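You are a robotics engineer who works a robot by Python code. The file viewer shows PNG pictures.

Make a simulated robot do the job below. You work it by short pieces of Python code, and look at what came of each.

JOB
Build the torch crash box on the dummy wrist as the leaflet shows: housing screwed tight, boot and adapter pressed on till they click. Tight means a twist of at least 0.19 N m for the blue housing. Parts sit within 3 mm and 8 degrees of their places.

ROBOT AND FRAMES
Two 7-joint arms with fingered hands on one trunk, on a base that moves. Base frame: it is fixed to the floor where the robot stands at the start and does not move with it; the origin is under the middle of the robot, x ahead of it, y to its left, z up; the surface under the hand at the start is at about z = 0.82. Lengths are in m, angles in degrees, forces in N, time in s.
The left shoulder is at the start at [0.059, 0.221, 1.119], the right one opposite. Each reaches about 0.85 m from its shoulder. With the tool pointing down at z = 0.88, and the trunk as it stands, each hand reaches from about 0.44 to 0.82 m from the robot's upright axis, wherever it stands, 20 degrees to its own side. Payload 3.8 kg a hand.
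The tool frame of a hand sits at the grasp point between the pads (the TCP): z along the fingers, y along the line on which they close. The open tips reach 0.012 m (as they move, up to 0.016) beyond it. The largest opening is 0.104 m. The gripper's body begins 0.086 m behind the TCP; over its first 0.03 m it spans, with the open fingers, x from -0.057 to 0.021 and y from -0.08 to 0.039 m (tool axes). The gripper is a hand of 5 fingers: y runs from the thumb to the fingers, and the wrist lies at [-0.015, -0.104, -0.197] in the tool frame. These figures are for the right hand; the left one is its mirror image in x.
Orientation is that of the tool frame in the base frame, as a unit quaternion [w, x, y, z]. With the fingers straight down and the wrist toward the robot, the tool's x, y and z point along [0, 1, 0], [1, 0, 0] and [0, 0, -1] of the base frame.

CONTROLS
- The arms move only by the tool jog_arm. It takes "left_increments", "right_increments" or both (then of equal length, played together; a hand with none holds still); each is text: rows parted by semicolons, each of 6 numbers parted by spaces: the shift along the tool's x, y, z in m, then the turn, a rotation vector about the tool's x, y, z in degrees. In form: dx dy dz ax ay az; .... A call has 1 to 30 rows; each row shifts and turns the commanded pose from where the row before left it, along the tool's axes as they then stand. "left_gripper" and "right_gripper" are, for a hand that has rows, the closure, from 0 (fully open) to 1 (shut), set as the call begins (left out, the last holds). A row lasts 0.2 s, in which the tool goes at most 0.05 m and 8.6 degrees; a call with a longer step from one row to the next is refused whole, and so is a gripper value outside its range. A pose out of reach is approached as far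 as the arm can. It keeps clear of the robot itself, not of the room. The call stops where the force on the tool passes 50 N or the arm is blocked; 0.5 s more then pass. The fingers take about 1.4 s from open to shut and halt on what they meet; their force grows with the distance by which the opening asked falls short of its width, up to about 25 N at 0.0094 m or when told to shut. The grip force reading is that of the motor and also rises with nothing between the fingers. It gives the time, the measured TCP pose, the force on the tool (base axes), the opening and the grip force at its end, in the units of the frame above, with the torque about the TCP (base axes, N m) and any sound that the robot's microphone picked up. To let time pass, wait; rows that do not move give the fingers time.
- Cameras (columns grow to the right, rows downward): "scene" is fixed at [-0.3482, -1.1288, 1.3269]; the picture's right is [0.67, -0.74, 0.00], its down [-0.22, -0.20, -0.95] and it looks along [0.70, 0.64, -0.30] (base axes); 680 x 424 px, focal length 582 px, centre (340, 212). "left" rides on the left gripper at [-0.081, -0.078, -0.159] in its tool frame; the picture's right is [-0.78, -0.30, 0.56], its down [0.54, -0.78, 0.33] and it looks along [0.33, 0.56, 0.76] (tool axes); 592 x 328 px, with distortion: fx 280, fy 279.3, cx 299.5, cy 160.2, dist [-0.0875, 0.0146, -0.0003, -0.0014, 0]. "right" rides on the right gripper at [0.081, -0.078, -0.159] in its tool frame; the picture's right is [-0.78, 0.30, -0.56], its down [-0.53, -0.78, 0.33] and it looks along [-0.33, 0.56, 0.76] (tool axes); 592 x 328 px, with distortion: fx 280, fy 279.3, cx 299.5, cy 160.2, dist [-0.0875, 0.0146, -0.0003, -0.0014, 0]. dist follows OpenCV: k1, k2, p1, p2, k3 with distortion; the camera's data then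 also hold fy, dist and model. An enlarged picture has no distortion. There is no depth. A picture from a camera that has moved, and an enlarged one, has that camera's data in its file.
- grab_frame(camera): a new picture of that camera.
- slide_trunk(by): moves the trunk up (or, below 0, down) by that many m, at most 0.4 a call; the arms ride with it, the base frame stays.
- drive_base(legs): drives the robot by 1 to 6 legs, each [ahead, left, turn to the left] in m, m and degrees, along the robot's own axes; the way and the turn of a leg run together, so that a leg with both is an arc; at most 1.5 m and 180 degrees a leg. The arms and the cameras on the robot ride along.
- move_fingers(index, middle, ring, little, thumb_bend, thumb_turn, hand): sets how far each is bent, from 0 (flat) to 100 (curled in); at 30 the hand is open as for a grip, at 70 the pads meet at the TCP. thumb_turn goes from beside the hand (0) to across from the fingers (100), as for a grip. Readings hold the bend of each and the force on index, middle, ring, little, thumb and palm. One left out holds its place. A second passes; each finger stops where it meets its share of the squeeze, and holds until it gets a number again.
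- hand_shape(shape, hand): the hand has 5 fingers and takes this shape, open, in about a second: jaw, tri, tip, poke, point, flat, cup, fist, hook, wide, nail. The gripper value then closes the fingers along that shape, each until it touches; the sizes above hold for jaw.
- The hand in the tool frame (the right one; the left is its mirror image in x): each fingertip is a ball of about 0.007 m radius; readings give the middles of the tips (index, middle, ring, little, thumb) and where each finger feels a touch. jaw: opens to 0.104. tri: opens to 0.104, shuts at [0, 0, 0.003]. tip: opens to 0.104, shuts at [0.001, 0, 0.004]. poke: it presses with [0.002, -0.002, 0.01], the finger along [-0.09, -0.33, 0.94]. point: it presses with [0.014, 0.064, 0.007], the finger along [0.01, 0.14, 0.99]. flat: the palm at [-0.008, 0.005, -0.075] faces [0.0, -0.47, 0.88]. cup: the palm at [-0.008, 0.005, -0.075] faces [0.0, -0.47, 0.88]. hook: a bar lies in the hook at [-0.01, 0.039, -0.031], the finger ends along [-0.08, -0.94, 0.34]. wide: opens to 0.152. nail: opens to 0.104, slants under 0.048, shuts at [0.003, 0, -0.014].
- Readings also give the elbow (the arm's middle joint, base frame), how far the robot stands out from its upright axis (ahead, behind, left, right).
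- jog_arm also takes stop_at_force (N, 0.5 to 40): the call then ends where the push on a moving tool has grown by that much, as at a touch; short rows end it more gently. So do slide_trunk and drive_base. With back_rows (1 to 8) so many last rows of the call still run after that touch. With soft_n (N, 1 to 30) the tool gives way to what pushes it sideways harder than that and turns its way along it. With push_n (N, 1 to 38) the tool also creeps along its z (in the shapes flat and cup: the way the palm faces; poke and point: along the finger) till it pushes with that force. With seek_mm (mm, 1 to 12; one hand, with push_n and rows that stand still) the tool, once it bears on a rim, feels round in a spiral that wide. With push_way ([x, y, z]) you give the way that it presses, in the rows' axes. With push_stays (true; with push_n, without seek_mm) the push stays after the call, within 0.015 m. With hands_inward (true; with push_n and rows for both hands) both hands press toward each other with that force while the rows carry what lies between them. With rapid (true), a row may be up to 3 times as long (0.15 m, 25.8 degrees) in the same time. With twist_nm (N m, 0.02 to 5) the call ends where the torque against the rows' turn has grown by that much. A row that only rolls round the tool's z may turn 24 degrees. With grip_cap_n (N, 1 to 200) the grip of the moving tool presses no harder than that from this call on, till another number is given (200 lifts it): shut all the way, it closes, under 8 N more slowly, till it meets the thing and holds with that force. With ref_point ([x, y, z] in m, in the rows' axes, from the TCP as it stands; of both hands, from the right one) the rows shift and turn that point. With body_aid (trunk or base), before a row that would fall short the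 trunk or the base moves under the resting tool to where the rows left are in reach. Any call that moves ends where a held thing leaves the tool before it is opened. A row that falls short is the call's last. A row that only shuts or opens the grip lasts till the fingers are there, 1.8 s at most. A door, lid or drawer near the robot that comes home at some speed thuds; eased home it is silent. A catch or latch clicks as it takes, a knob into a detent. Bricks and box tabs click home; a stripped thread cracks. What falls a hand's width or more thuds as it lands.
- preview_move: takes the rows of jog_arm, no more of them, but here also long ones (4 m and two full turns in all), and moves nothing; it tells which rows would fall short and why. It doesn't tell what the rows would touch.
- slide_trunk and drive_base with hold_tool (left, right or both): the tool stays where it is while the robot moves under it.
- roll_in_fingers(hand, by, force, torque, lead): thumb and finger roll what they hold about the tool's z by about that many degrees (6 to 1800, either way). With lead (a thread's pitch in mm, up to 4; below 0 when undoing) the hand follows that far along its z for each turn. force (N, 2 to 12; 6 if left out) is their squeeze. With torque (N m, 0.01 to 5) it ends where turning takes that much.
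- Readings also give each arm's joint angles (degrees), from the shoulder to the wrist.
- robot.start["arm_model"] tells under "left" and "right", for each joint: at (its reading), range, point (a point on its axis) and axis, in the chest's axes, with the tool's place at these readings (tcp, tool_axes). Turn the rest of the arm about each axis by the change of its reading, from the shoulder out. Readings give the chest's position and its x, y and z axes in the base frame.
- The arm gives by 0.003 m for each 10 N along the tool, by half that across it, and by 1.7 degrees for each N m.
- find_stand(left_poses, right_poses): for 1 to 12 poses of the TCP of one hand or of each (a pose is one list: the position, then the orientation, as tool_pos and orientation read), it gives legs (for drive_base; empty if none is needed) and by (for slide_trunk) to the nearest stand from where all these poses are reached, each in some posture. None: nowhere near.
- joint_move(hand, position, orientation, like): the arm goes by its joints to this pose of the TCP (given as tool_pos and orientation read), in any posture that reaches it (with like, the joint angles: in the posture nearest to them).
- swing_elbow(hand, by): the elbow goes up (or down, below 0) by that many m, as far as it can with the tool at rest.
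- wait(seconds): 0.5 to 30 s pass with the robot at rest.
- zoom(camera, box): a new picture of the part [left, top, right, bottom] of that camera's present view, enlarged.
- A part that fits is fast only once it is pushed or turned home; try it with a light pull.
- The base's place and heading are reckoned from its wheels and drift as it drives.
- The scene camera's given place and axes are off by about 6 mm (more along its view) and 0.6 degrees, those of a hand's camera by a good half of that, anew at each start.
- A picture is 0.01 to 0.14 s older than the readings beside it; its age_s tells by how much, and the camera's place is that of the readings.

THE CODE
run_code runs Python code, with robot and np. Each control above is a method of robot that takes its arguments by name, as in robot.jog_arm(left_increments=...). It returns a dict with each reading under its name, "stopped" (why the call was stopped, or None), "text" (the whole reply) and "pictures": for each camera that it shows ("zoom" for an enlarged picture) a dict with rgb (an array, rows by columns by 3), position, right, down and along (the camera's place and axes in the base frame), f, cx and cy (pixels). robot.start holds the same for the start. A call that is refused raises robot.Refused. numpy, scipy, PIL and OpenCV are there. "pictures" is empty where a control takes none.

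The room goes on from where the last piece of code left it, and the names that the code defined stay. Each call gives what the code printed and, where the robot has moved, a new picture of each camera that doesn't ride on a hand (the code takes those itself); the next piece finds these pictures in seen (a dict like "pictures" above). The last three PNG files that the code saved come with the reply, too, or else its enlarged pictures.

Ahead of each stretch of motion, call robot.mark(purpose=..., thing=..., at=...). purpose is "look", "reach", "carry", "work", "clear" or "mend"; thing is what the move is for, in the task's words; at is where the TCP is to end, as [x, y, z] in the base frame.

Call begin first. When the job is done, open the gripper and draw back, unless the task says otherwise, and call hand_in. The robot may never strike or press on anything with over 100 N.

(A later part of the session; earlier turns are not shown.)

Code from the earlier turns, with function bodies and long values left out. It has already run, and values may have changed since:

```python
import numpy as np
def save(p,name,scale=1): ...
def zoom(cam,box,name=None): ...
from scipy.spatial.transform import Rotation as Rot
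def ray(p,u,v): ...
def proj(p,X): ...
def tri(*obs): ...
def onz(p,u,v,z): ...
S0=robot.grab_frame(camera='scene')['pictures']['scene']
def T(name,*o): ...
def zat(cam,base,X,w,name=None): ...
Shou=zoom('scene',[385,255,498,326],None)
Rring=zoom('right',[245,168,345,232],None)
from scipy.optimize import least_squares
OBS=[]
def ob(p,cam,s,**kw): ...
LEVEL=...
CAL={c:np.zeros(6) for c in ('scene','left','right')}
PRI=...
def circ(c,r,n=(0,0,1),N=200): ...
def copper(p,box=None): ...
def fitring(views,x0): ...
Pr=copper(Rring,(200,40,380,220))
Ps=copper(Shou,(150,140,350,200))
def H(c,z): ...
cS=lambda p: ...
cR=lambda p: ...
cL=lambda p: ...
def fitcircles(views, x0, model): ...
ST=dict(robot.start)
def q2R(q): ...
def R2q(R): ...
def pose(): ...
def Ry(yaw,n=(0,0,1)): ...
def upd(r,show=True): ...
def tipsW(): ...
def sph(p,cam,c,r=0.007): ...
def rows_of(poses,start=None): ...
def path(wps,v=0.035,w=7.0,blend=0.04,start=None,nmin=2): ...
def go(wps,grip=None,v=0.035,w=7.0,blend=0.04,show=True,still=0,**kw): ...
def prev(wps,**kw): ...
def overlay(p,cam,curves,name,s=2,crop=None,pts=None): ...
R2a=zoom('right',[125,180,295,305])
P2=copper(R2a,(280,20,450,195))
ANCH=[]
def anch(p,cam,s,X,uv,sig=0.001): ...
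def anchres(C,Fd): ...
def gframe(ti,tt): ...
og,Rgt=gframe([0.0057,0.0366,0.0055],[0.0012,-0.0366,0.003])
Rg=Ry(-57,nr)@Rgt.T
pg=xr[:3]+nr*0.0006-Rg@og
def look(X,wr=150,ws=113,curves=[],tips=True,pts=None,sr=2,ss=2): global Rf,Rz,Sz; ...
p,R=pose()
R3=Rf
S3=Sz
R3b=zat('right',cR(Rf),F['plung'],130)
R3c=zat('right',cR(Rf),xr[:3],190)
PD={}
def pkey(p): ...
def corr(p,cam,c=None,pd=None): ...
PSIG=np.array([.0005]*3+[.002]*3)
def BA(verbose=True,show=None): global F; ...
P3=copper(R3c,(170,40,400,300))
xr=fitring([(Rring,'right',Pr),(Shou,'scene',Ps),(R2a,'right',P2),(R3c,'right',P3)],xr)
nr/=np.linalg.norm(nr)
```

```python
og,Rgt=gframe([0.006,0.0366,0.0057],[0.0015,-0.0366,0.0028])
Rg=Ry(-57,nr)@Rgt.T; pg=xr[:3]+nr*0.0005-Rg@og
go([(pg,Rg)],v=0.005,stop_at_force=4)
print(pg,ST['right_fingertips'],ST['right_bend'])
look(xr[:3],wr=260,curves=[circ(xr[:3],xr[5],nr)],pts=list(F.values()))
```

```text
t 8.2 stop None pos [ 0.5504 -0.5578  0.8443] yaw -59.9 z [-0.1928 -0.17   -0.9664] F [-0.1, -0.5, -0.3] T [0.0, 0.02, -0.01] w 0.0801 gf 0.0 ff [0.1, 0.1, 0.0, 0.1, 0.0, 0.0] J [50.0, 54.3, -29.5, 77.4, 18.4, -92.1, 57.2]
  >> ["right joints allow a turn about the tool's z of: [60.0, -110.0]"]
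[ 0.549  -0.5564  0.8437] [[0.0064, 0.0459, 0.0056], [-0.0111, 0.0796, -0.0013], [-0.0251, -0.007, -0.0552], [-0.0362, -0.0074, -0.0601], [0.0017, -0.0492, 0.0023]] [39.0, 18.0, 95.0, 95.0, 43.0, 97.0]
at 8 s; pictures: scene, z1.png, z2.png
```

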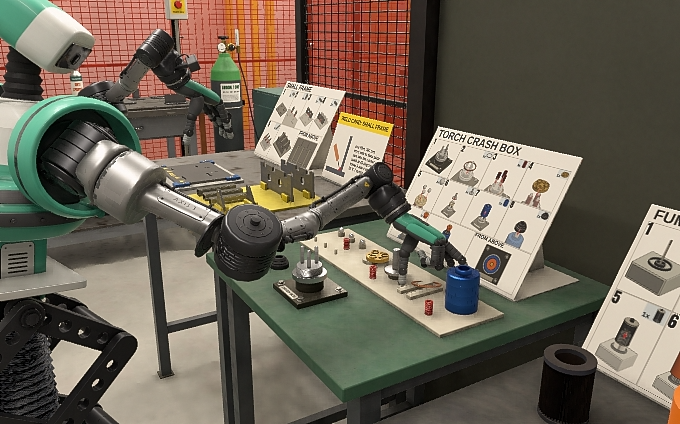

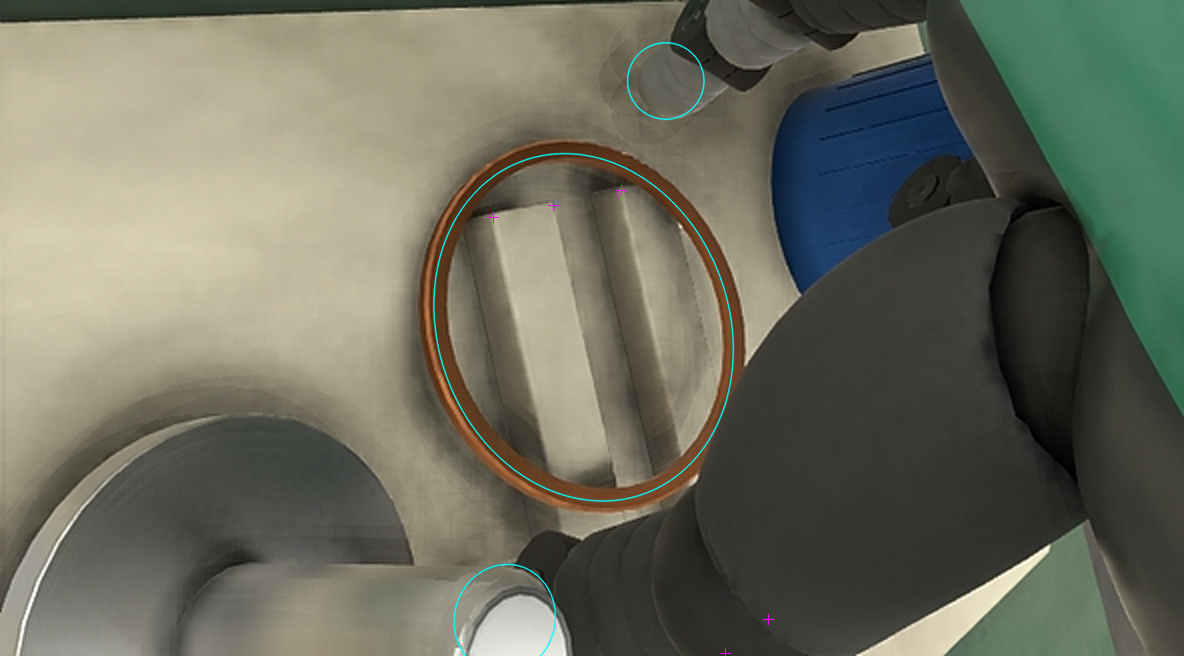

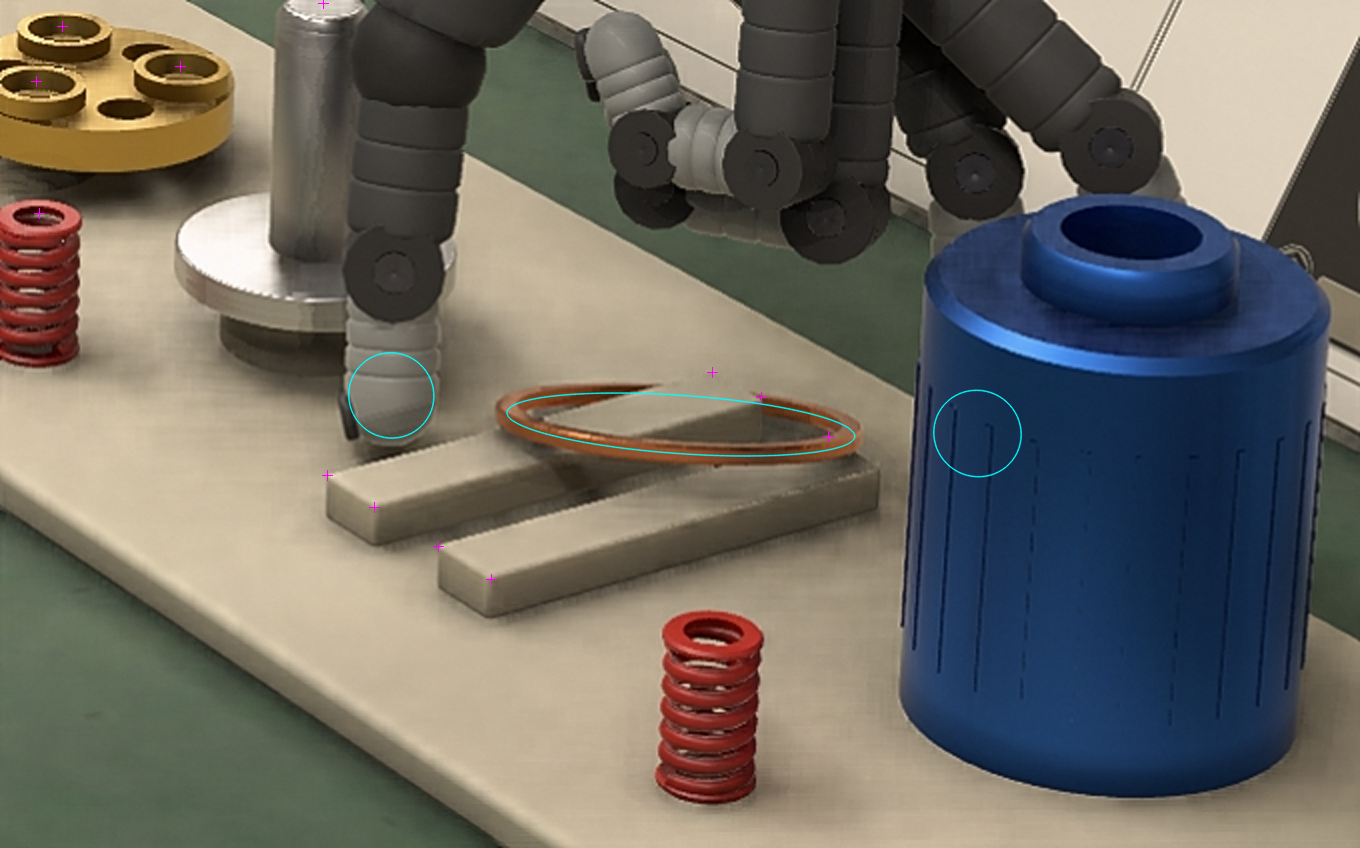

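```python
upd(robot.move_fingers(hand='right',index=55,thumb_bend=56))
print(ST['right_fingertips'],ST['right_bend'])
look(xr[:3],wr=260,curves=[circ(xr[:3],xr[5],nr)])
```

```text
t 9.5 stop None pos [ 0.5519 -0.556   0.8445] yaw -59.9 z [-0.198  -0.1735 -0.9647] F [-0.5, 3.6, 1.0] T [0.04, 0.0, -0.02] w 0.0462 gf 2.1 ff [0.4, 0.1, 0.0, 0.1, 3.6, 0.1] J [50.4, 54.1, -29.8, 77.4, 18.2, -92.5, 57.0]
[[0.0075, 0.0343, 0.0045], [-0.0111, 0.0796, -0.0013], [-0.0251, -0.007, -0.0552], [-0.0362, -0.0074, -0.0601], [0.0066, -0.0271, 0.0033]] [48.0, 18.0, 95.0, 95.0, 55.0, 97.0]
at 10 s; pictures: scene, z1.png, z2.png
```

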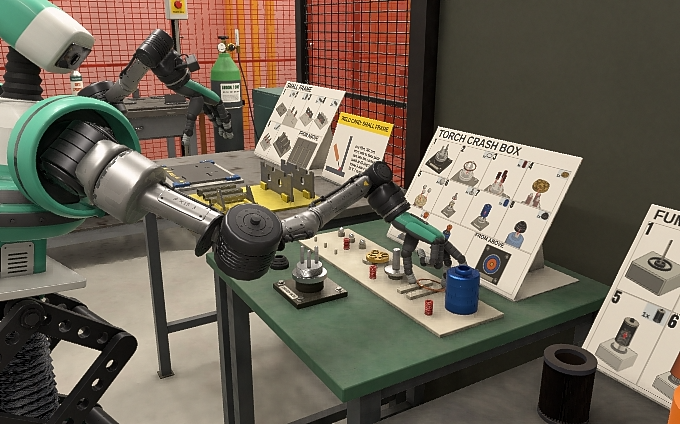

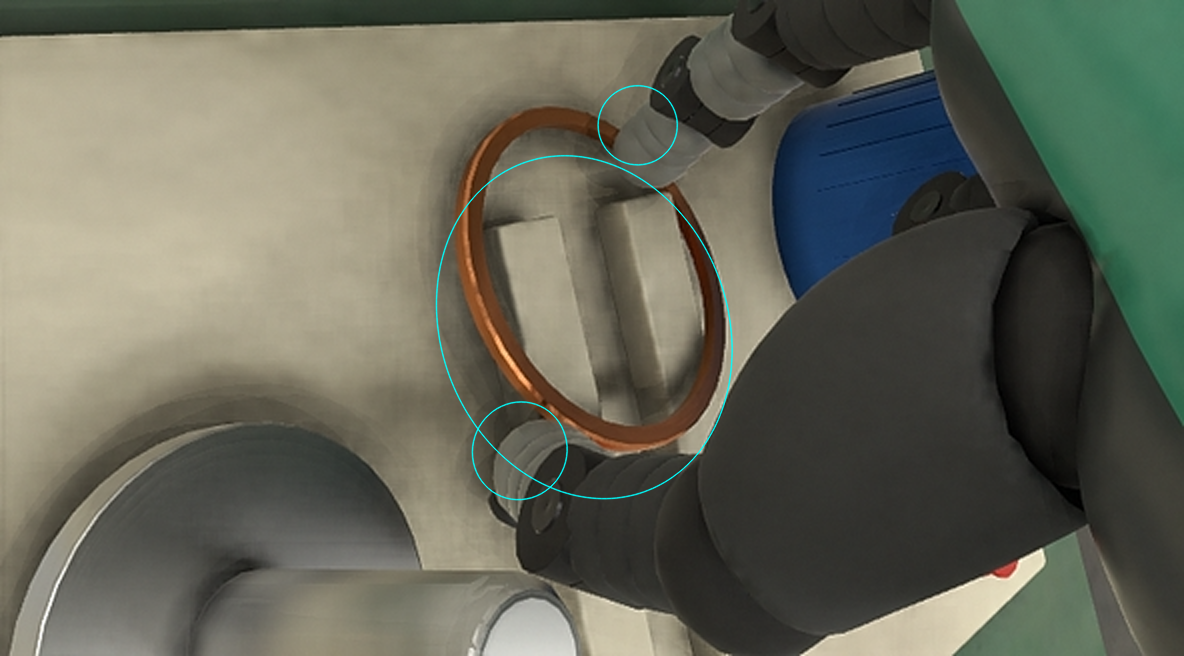

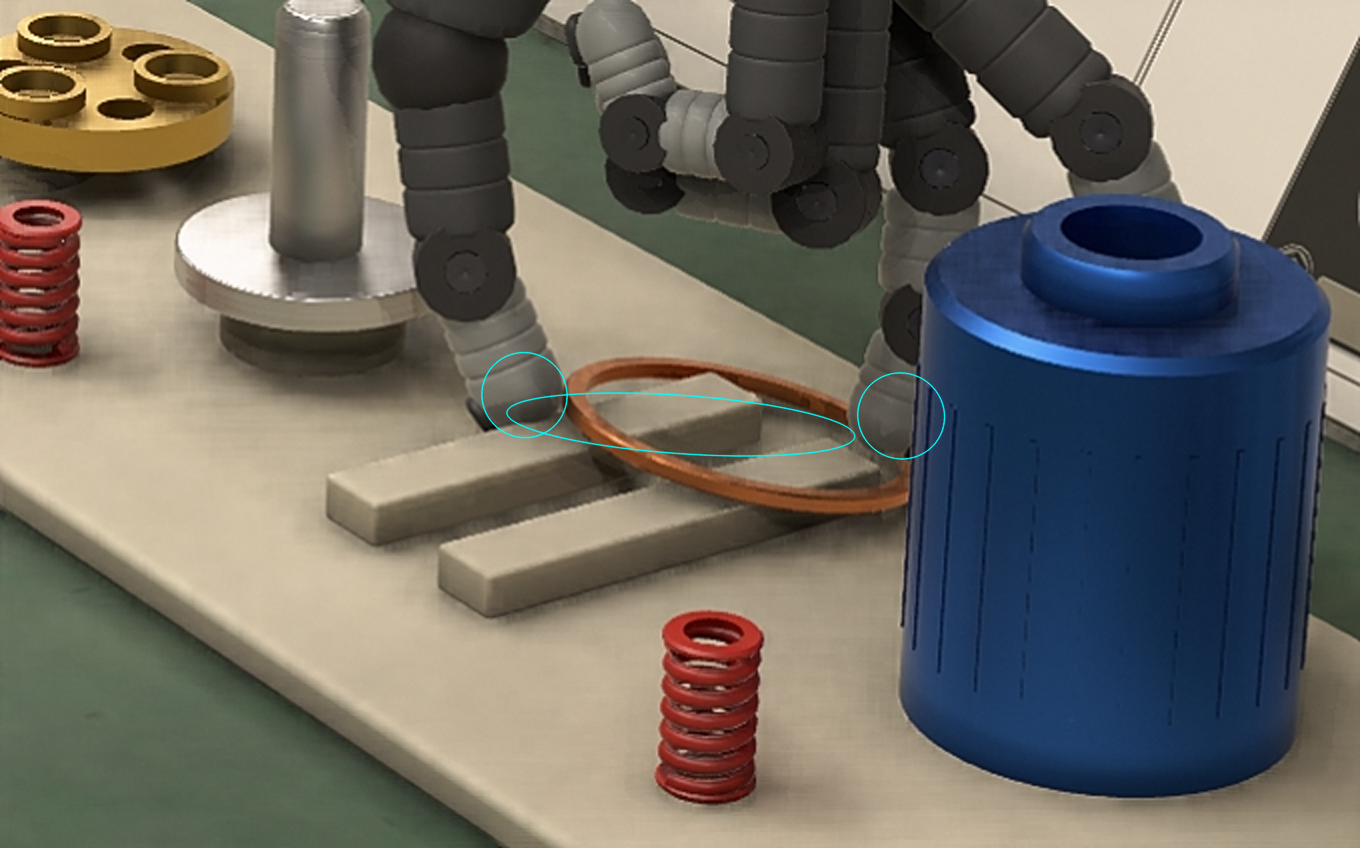

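```python
def ringnow(x0):
    c=circ(x0[:3],x0[5]+.012,(x0[3],x0[4],1))
    vs=[]
    for p,cam in ((Rz,'right'),(Sz,'scene')):
        uv=proj(corr(p,cam),c); lo=uv.min(0)-15; hi=uv.max(0)+15
        vs.append((p,cam,copper(p,(lo[0],lo[1],hi[0],hi[1]))))
    return fitring(vs,x0)
x2=ringnow(np.array([.556,-.563,.838,.2,-.2,.0282])); print(x2,np.degrees(np.arctan(np.hypot(x2[3],x2[4]))))
look(x2[:3],wr=260,curves=[circ(x2[:3],x2[5],(x2[3],x2[4],1))])
print({k:F[k] for k in F if k.startswith('bar')})
```

```text
[ 0.5567 -0.5628  0.8368  0.1862 -0.0926  0.0281] 11.74731839784494
{'barA': array([ 0.4988, -0.5228,  0.8369]), 'barB': array([ 0.4945, -0.5353,  0.8367]), 'barC': array([ 0.4896, -0.5514,  0.8369]), 'barD': array([ 0.4859, -0.5643,  0.8366]), 'barE': array([ 0.5704, -0.5586,  0.8373]), 'barF': array([ 0.5744, -0.5464,  0.8368]), 'barG': array([ 0.5653, -0.5751,  0.837 ])}
at 10 s; pictures: z1.png, z2.png
```

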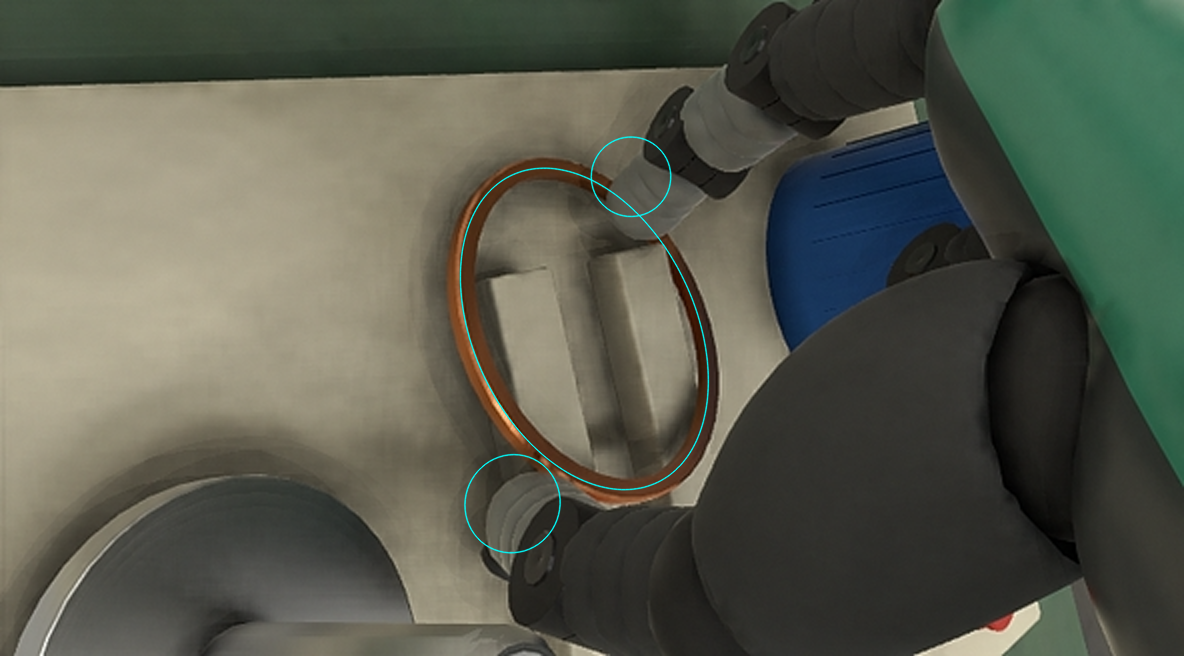

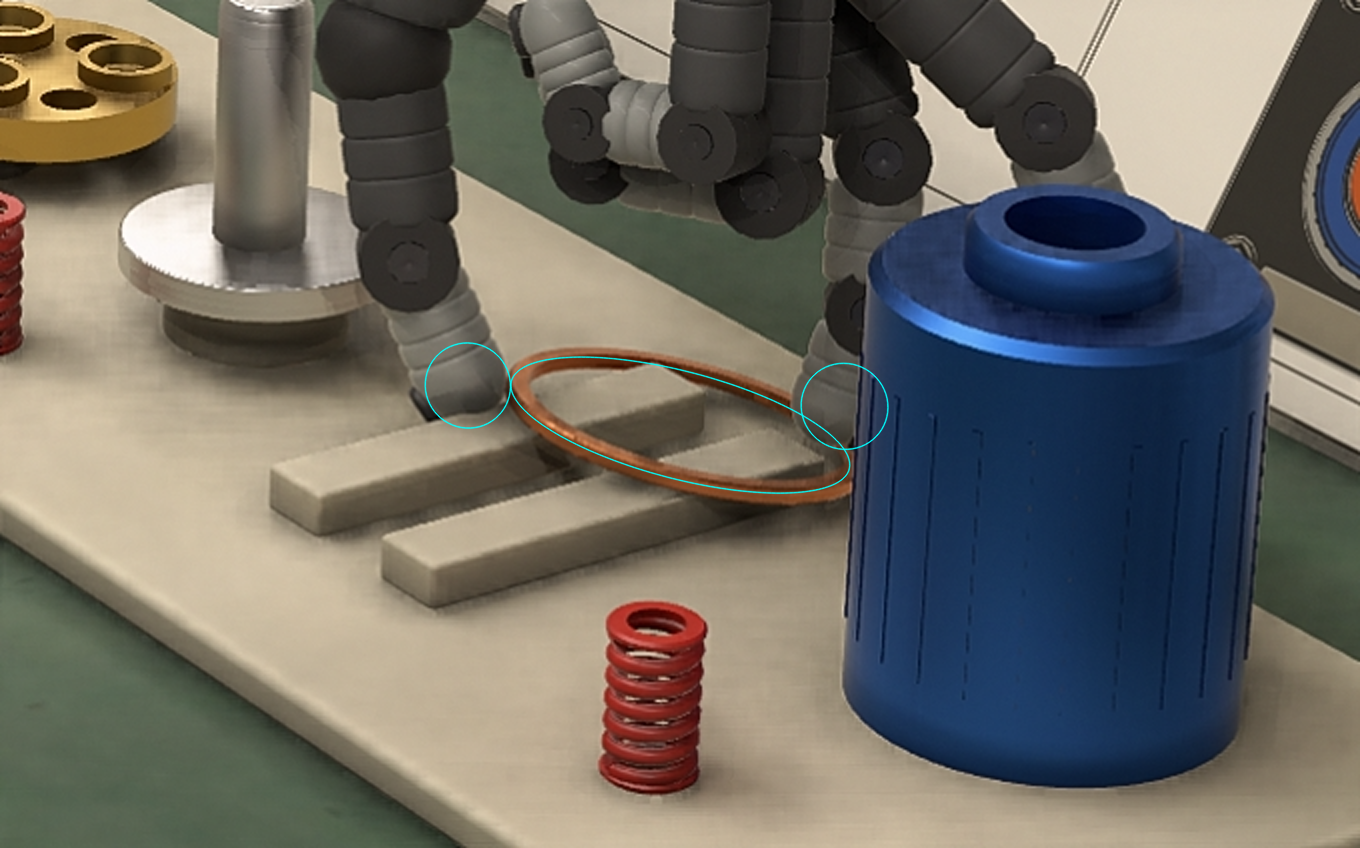

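```python
robot.mark(purpose='mend',thing='copper ring',at=[0.557,-0.563,0.925])
p,R=pose()
go([(p+np.array([-0.001,0.002,0.012]),R),(np.array([0.566,-0.558,0.925]),Ry(-75,(0.19,0.03,1)))],v=0.025,blend=0.01)
upd(robot.hand_shape(shape='tri',hand='right'))
print(ST['right_fingertips'],ST['right_bend'])
look(x2[:3],wr=200,curves=[circ(x2[:3],x2[5],(x2[3],x2[4],1))],pts=list(F.values()))
```

```text
t 11.2 stop None pos [ 0.5639 -0.5626  0.9242] yaw -74.5 z [-0.185  -0.0293 -0.9823] F [0.1, 0.9, 0.0] T [-0.02, -0.04, 0.0] w 0.0453 gf 0.0 ff [0.0, 0.0, 0.1, 0.0, 0.1, 0.0] J [67.2, 48.9, -29.9, 65.7, 16.6, -104.2, 58.6]
  >> ["right joints allow a turn about the tool's z of: [40.0, -110.0]"]
t 12.1 stop None pos [ 0.5634 -0.5621  0.9241] yaw -74.9 z [-0.1849 -0.0288 -0.9823] F [-0.6, 0.6, -1.7] T [-0.03, -0.02, 0.01] w 0.0986 gf 0.1 ff [0.1, 0.1, 0.0, 0.1, 0.0, 0.0] J [67.3, 48.8, -29.9, 65.6, 16.4, -104.5, 58.9]
[[0.0093, 0.0571, 0.0045], [-0.009, 0.0589, 0.0045], [-0.0251, -0.007, -0.0552], [-0.0355, -0.0076, -0.0612], [0.0006, -0.0575, 0.0029]] [31.0, 30.0, 95.0, 96.0, 33.0, 97.0]
at 12 s; pictures: scene, z1.png, z2.png
```

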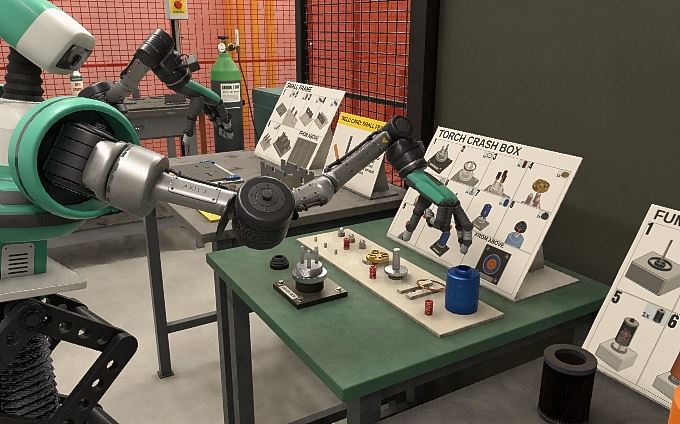

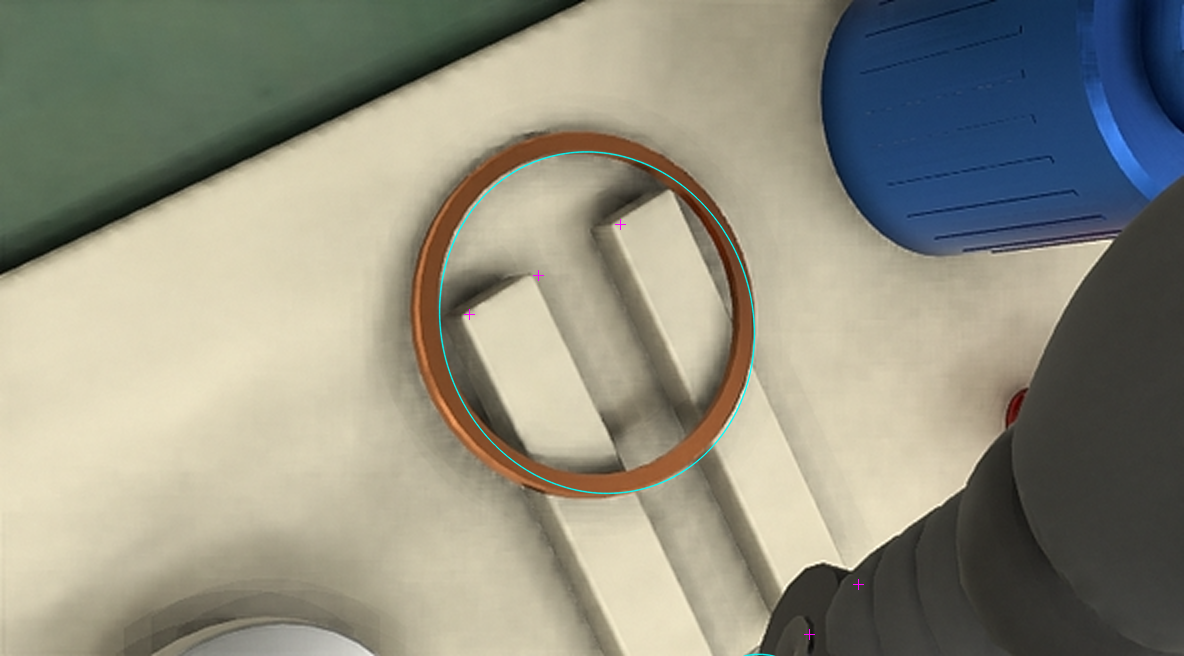

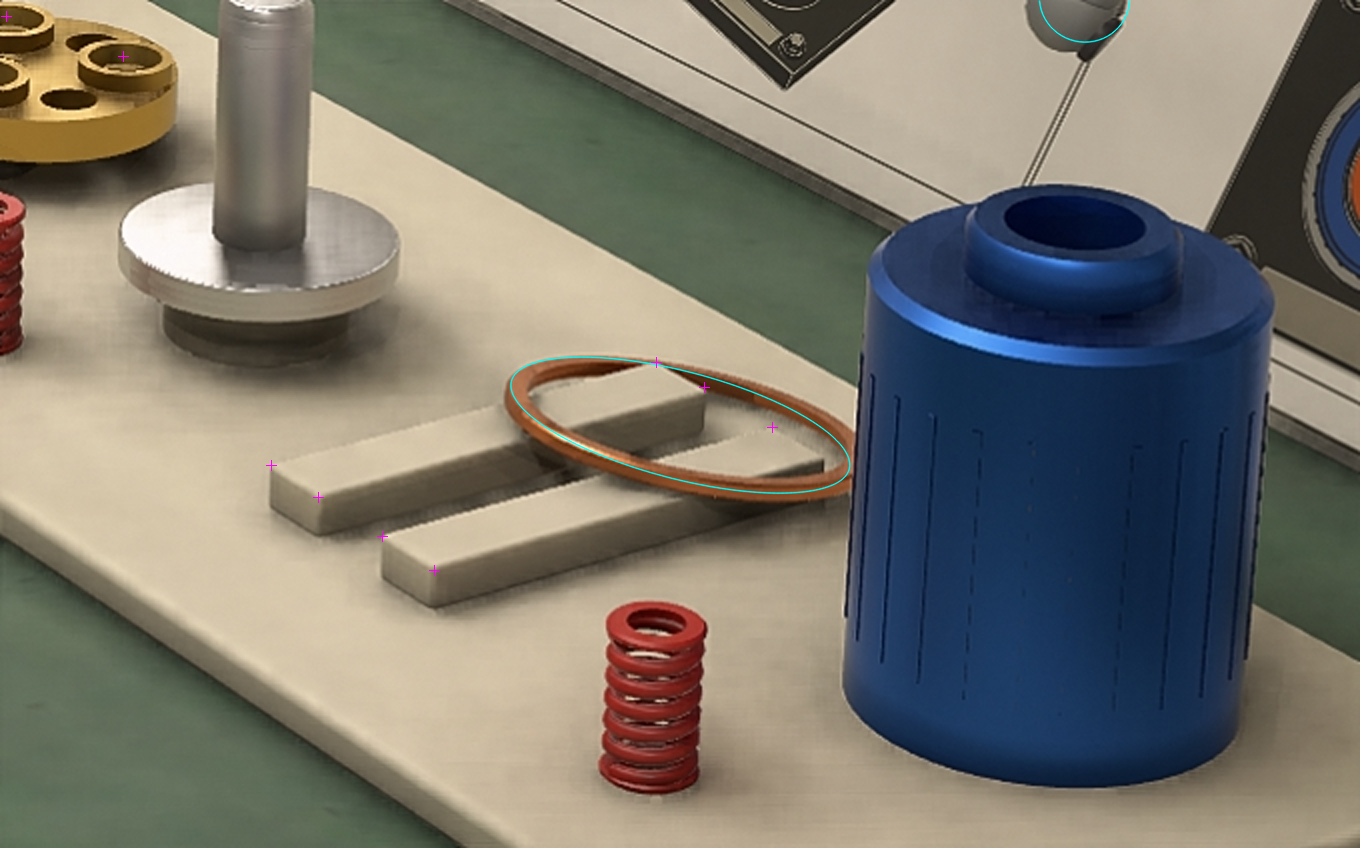

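```python
R4=Rf; R4a=Rz; S4=Sz
ob(R4a,'right',2,barF=(463,315),barE=(533,273),barG=(616,224),barH=(670,189)); ob(S4,'scene',2,barH=(824,460)); LEVEL[-1]+=['barH']
R4b=zat('right',cR(Rf),F['plung'],130); overlay(R4b,'right',[],'z3.png',pts=list(F.values()))
BA(show=['pinA','plung','barE','barH'])
x2=ringnow(x2); print(x2,np.degrees(np.arctan(np.hypot(x2[3],x2[4]))),np.degrees(np.arctan2(x2[4],x2[3])))
overlay(Rz,'right',[circ(x2[:3],x2[5],(x2[3],x2[4],1))],'z1.png',pts=list(F.values()))
n2=np.array([x2[3],x2[4],1]); n2/=np.linalg.norm(n2)
for yaw in (-100,-108,-115):
    Rg=Ry(yaw,n2); print(yaw,end=' '); prev([(x2[:3]+n2*0.06,Rg),(x2[:3]+n2*0.004,Rg)])
```

```text
cost 30.6 265
scene [5.5 2.5 1.6] [-0.11  0.4   0.07] sd [2.9 2.2 3.2]
right [ 1.9  0.6 -4.4] [ 0.11 -0.09  0.07] sd [0.9 0.9 1.1]
 pose [ 3261 -3663 12368] [0.2 0.3 0.3] [ 0.06  0.01 -0.01]
 pose [ 3505 -1173 12398] [-0.   0.1 -0.1] [ 0.03 -0.02  0.  ]
 pose [ 6133 -4222  9851] [ 0.4 -0.2  0.2] [-0.04 -0.04  0.03]
 pose [ 6183 -4126 10652] [-0.5  0.4 -0.8] [ 0.04  0.01 -0.01]
 pose [ 6512 -4608 10661] [-0.3 -0.2  0.2] [-0.01  0.03  0.01]
barE [ 0.5708 -0.5586  0.8371] [0.8 0.6 0.8]
barH [ 0.562  -0.5874  0.8364] [0.8 0.6 0.8]
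pinA [ 0.391  -0.3719  0.9162] [0.8 0.9 0.8]
plung [ 0.5543 -0.4788  0.891 ] [0.8 0.7 0.7]
[('left', 'ball1', array([-0.29,  0.62])), ('left', 'trayB', array([-0.09, -1.12])), ('right', 'boltR', array([ 0.66, -0.14])), ('right', 'cupA', array([ 0.52, -0.14]))]
[ 0.5585 -0.563   0.8356  0.172  -0.0466  0.0282] 10.10481017679955 -15.152241856132363
-100 8 every row is in reach
right fingertips at the last pose, as now bent (base frame): [[0.558, -0.618, 0.835], [0.54, -0.617, 0.837], [0.546, -0.552, 0.899], [0.537, -0.55, 0.907], [0.569, -0.503, 0.84]]
-108 9 every row is in reach
right fingertips at the last pose, as now bent (base frame): [[0.55, -0.618, 0.836], [0.532, -0.614, 0.838], [0.548, -0.549, 0.899], [0.539, -0.545, 0.907], [0.577, -0.505, 0.838]]
-115 10 every row is in reach
right fingertips at the last pose, as now bent (base frame): [[0.543, -0.616, 0.838], [0.526, -0.61, 0.84], [0.55, -0.546, 0.899], [0.541, -0.541, 0.907], [0.584, -0.508, 0.837]]
at 12 s; pictures: scene, z3.png, z1.png
```

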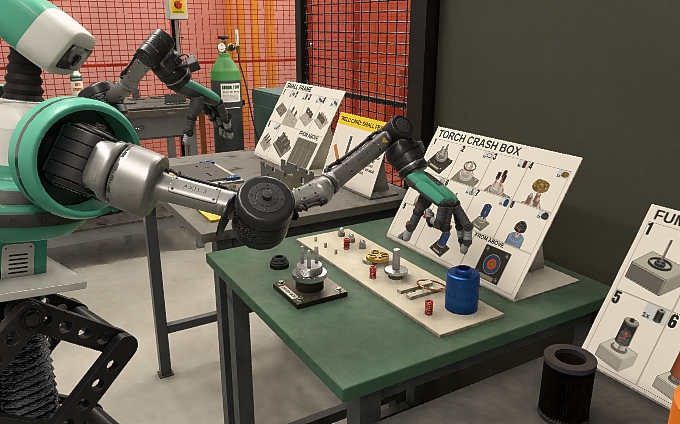

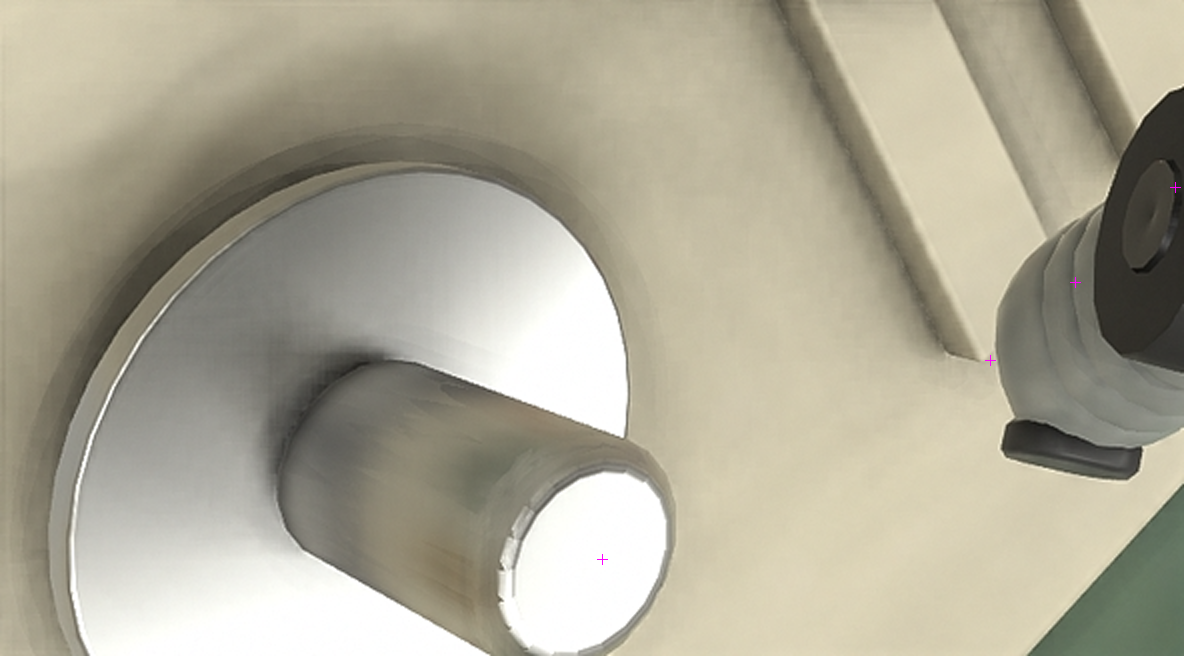

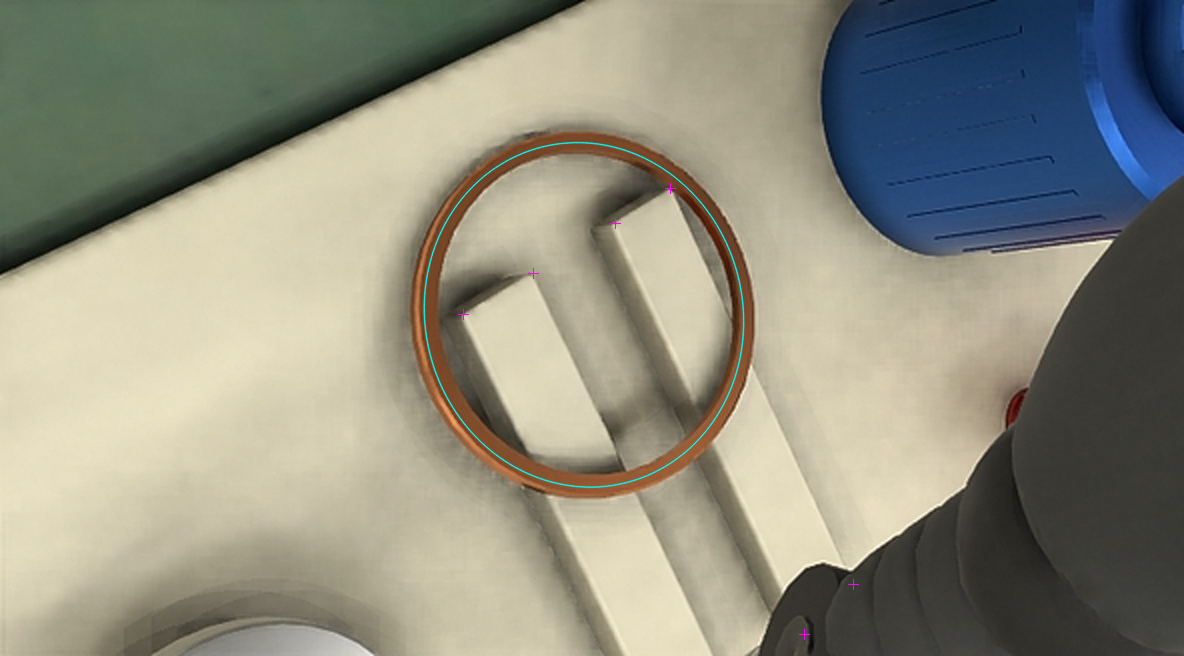

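```python
robot.mark(purpose='reach',thing='copper ring',at=[0.559,-0.563,0.841])
og,Rgt=gframe([0.0,0.0355,0.0057],[0.0,-0.0366,0.0033])
Rg=Ry(-110,n2)@Rgt.T; pg=x2[:3]+n2*0.0017-Rg@og
go([(pg+n2*0.065,Rg),(pg+n2*0.015,Rg)],grip=0.29,v=0.025,blend=0.02,grip_cap_n=6)
print(pg+n2*0.015,ST['right_fingertips'],ST['right_bend'])
def look(X,wr=150,ws=113,curves=[],tips=(0,1,4),pts=None,sr=2,ss=2):
    global Rz,Sz,Rf
    Rf=robot.grab_frame(camera='right')['pictures']['right']
    Rz=zat('right',cR(Rf),X,wr); Sz=zat('scene',cS(S0),X,ws)
    tw=tipsW()
    overlay(Rz,'right',[sph(Rz,'right',tw[i]) for i in tips]+curves,'z1.png',s=sr,pts=pts)
    overlay(Sz,'scene',[sph(Sz,'scene',tw[i]) for i in tips]+curves,'z2.png',s=ss,pts=pts)
look(x2[:3]+n2*0.005,wr=280,curves=[circ(x2[:3],x2[5],n2)],pts=list(F.values()))
```

```text
t 14.5 stop None pos [ 0.5635 -0.5627  0.8563] yaw -109.5 z [-0.182   0.0115 -0.9832] F [-0.1, -0.1, -0.1] T [-0.04, -0.02, 0.04] w 0.0749 gf 0.1 ff [0.0, 0.1, 0.0, 0.1, 0.1, 0.0] J [78.4, 32.4, -32.9, 29.9, 2.1, -104.8, 85.8]
  >> ["right joints allow a turn about the tool's z of: [0.0, -140.0]"]
[ 0.5619 -0.5644  0.8565] [[0.0089, 0.0442, 0.0036], [-0.0084, 0.0438, 0.0047], [-0.0251, -0.007, -0.0552], [-0.0369, -0.0082, -0.0613], [0.0007, -0.0447, 0.0027]] [41.0, 41.0, 95.0, 96.0, 41.0, 99.0]
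at 15 s; pictures: scene, z1.png, z2.png
```

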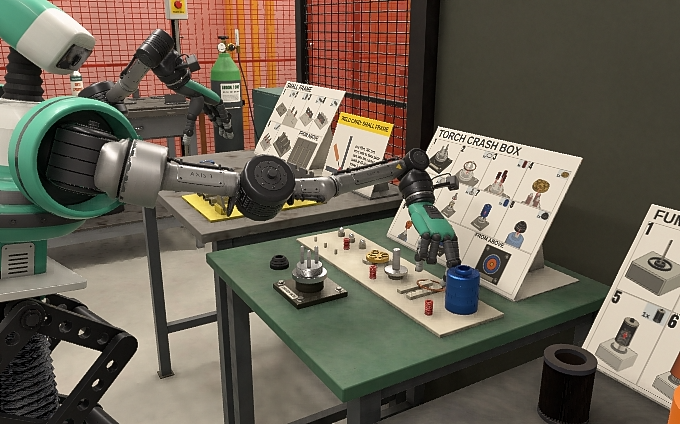

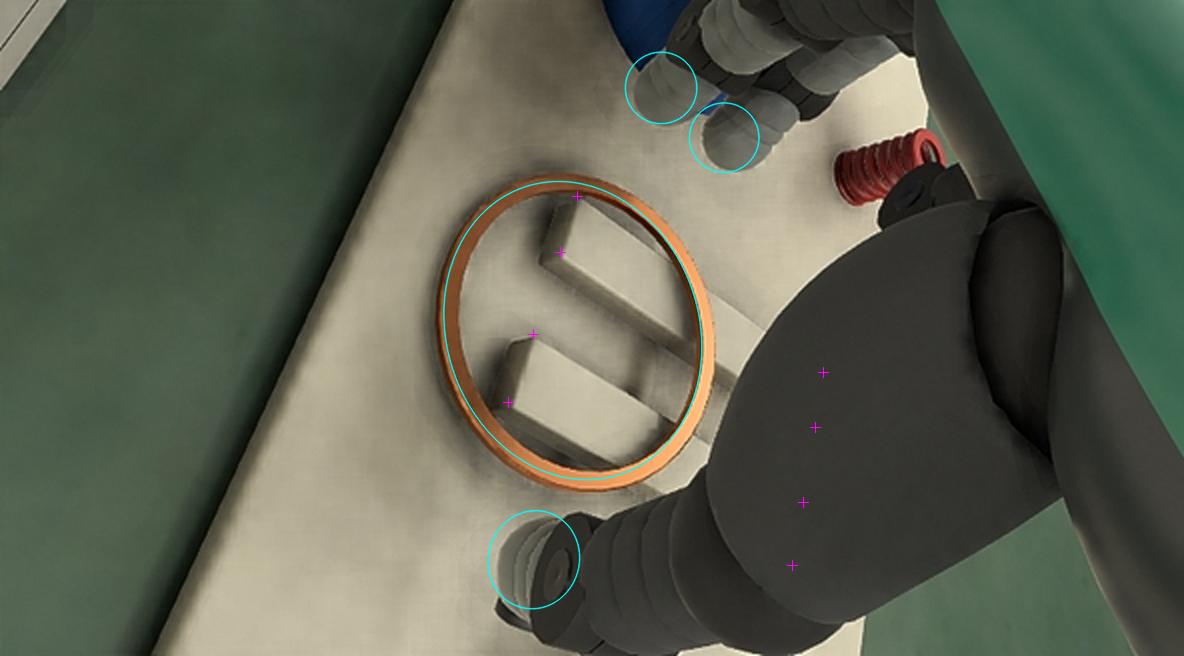

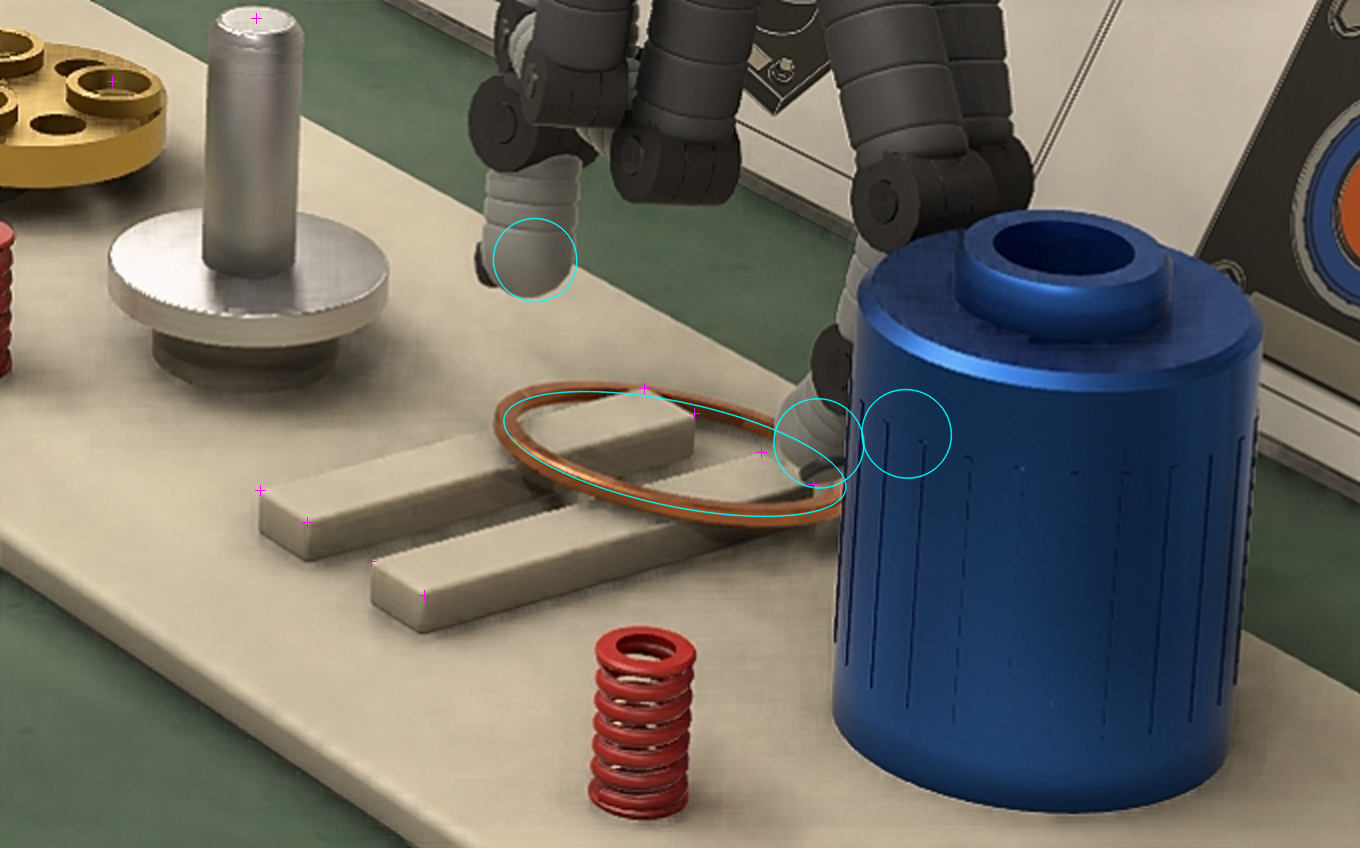

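```python
R5a=Rz; S5=Sz
ob(R5a,'right',2,barF=(510,404),barE=(535,337),barG=(562,255),barH=(579,199))
tw=tipsW(); anch(S5,'scene',2,tw[4],(531,253)); anch(S5,'scene',2,tw[0+1],(816,436),0.0015)
BA(show=['pinA','plung','barE','barH'])
x2=ringnow(x2); n2=np.array([x2[3],x2[4],1]); n2/=np.linalg.norm(n2); print(x2)
og,Rgt=gframe([0.0003,0.0355,0.0045],[0.0005,-0.0366,0.003])
Rg=Ry(-110,n2)@Rgt.T; pg=x2[:3]+n2*0.0016-Rg@og
go([(pg,Rg)],v=0.005,stop_at_force=3)
print(pg)
look(x2[:3]+n2*0.002,wr=280,curves=[circ(x2[:3],x2[5],n2)],pts=list(F.values()))
p,R=pose(); print('ring in tool',R.T@(x2[:3]-p),R.T@n2)
```

```text
cost 32.0 283
scene [5.1 2.4 1. ] [-0.13  0.42  0.07] sd [2.9 2.2 3.1]
right [ 1.4  0.3 -4.4] [ 0.09 -0.08  0.07] sd [0.9 0.8 1.1]
 pose [ 3261 -3663 12368] [0.2 0.2 0.3] [ 0.05  0.01 -0.02]
 pose [ 3505 -1173 12398] [-0.   0.1 -0.1] [ 0.03 -0.02 -0.  ]
 pose [ 6133 -4222  9851] [ 0.3 -0.2  0.2] [-0.04 -0.04  0.03]
 pose [ 6183 -4126 10652] [-0.6  0.4 -0.8] [ 0.03  0.02 -0.01]
 pose [ 6512 -4608 10661] [-0.5 -0.2  0.2] [-0.01  0.04  0.  ]
 pose [ 6942 -5177  9954] [ 0.2 -0.1 -0.1] [-0.   -0.01  0.01]
barE [ 0.571  -0.5586  0.8367] [0.6 0.5 0.7]
barH [ 0.5621 -0.5873  0.836 ] [0.6 0.5 0.7]
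pinA [ 0.3911 -0.3716  0.9158] [0.7 0.8 0.8]
plung [ 0.5544 -0.4787  0.8906] [0.6 0.6 0.7]
[('left', 'ball1', array([-0.28,  0.62])), ('left', 'trayB', array([-0.08, -1.11])), ('right', 'boltR', array([ 0.66, -0.14])), ('right', 'cupA', array([ 0.53, -0.14]))]
[ 0.5583 -0.5631  0.8354  0.1739 -0.0451  0.0283]
t 16.1 stop None pos [ 0.5579 -0.5648  0.8419] yaw -109.8 z [-0.1753  0.0269 -0.9842] F [0.4, -0.1, -0.2] T [0.01, 0.03, 0.03] w 0.0749 gf 0.0 ff [0.1, 0.5, 0.1, 0.0, 0.0, 0.0] J [74.6, 34.1, -31.2, 34.0, 3.5, -105.3, 86.9]
  >> ["right joints allow a turn about the tool's z of: [0.0, -140.0]"]
[ 0.5587 -0.5637  0.8407]
ring in tool [ 0.0009 -0.0019  0.0064] [ 0.0021  0.0178 -0.9998]
at 16 s; pictures: scene, z1.png, z2.png
```

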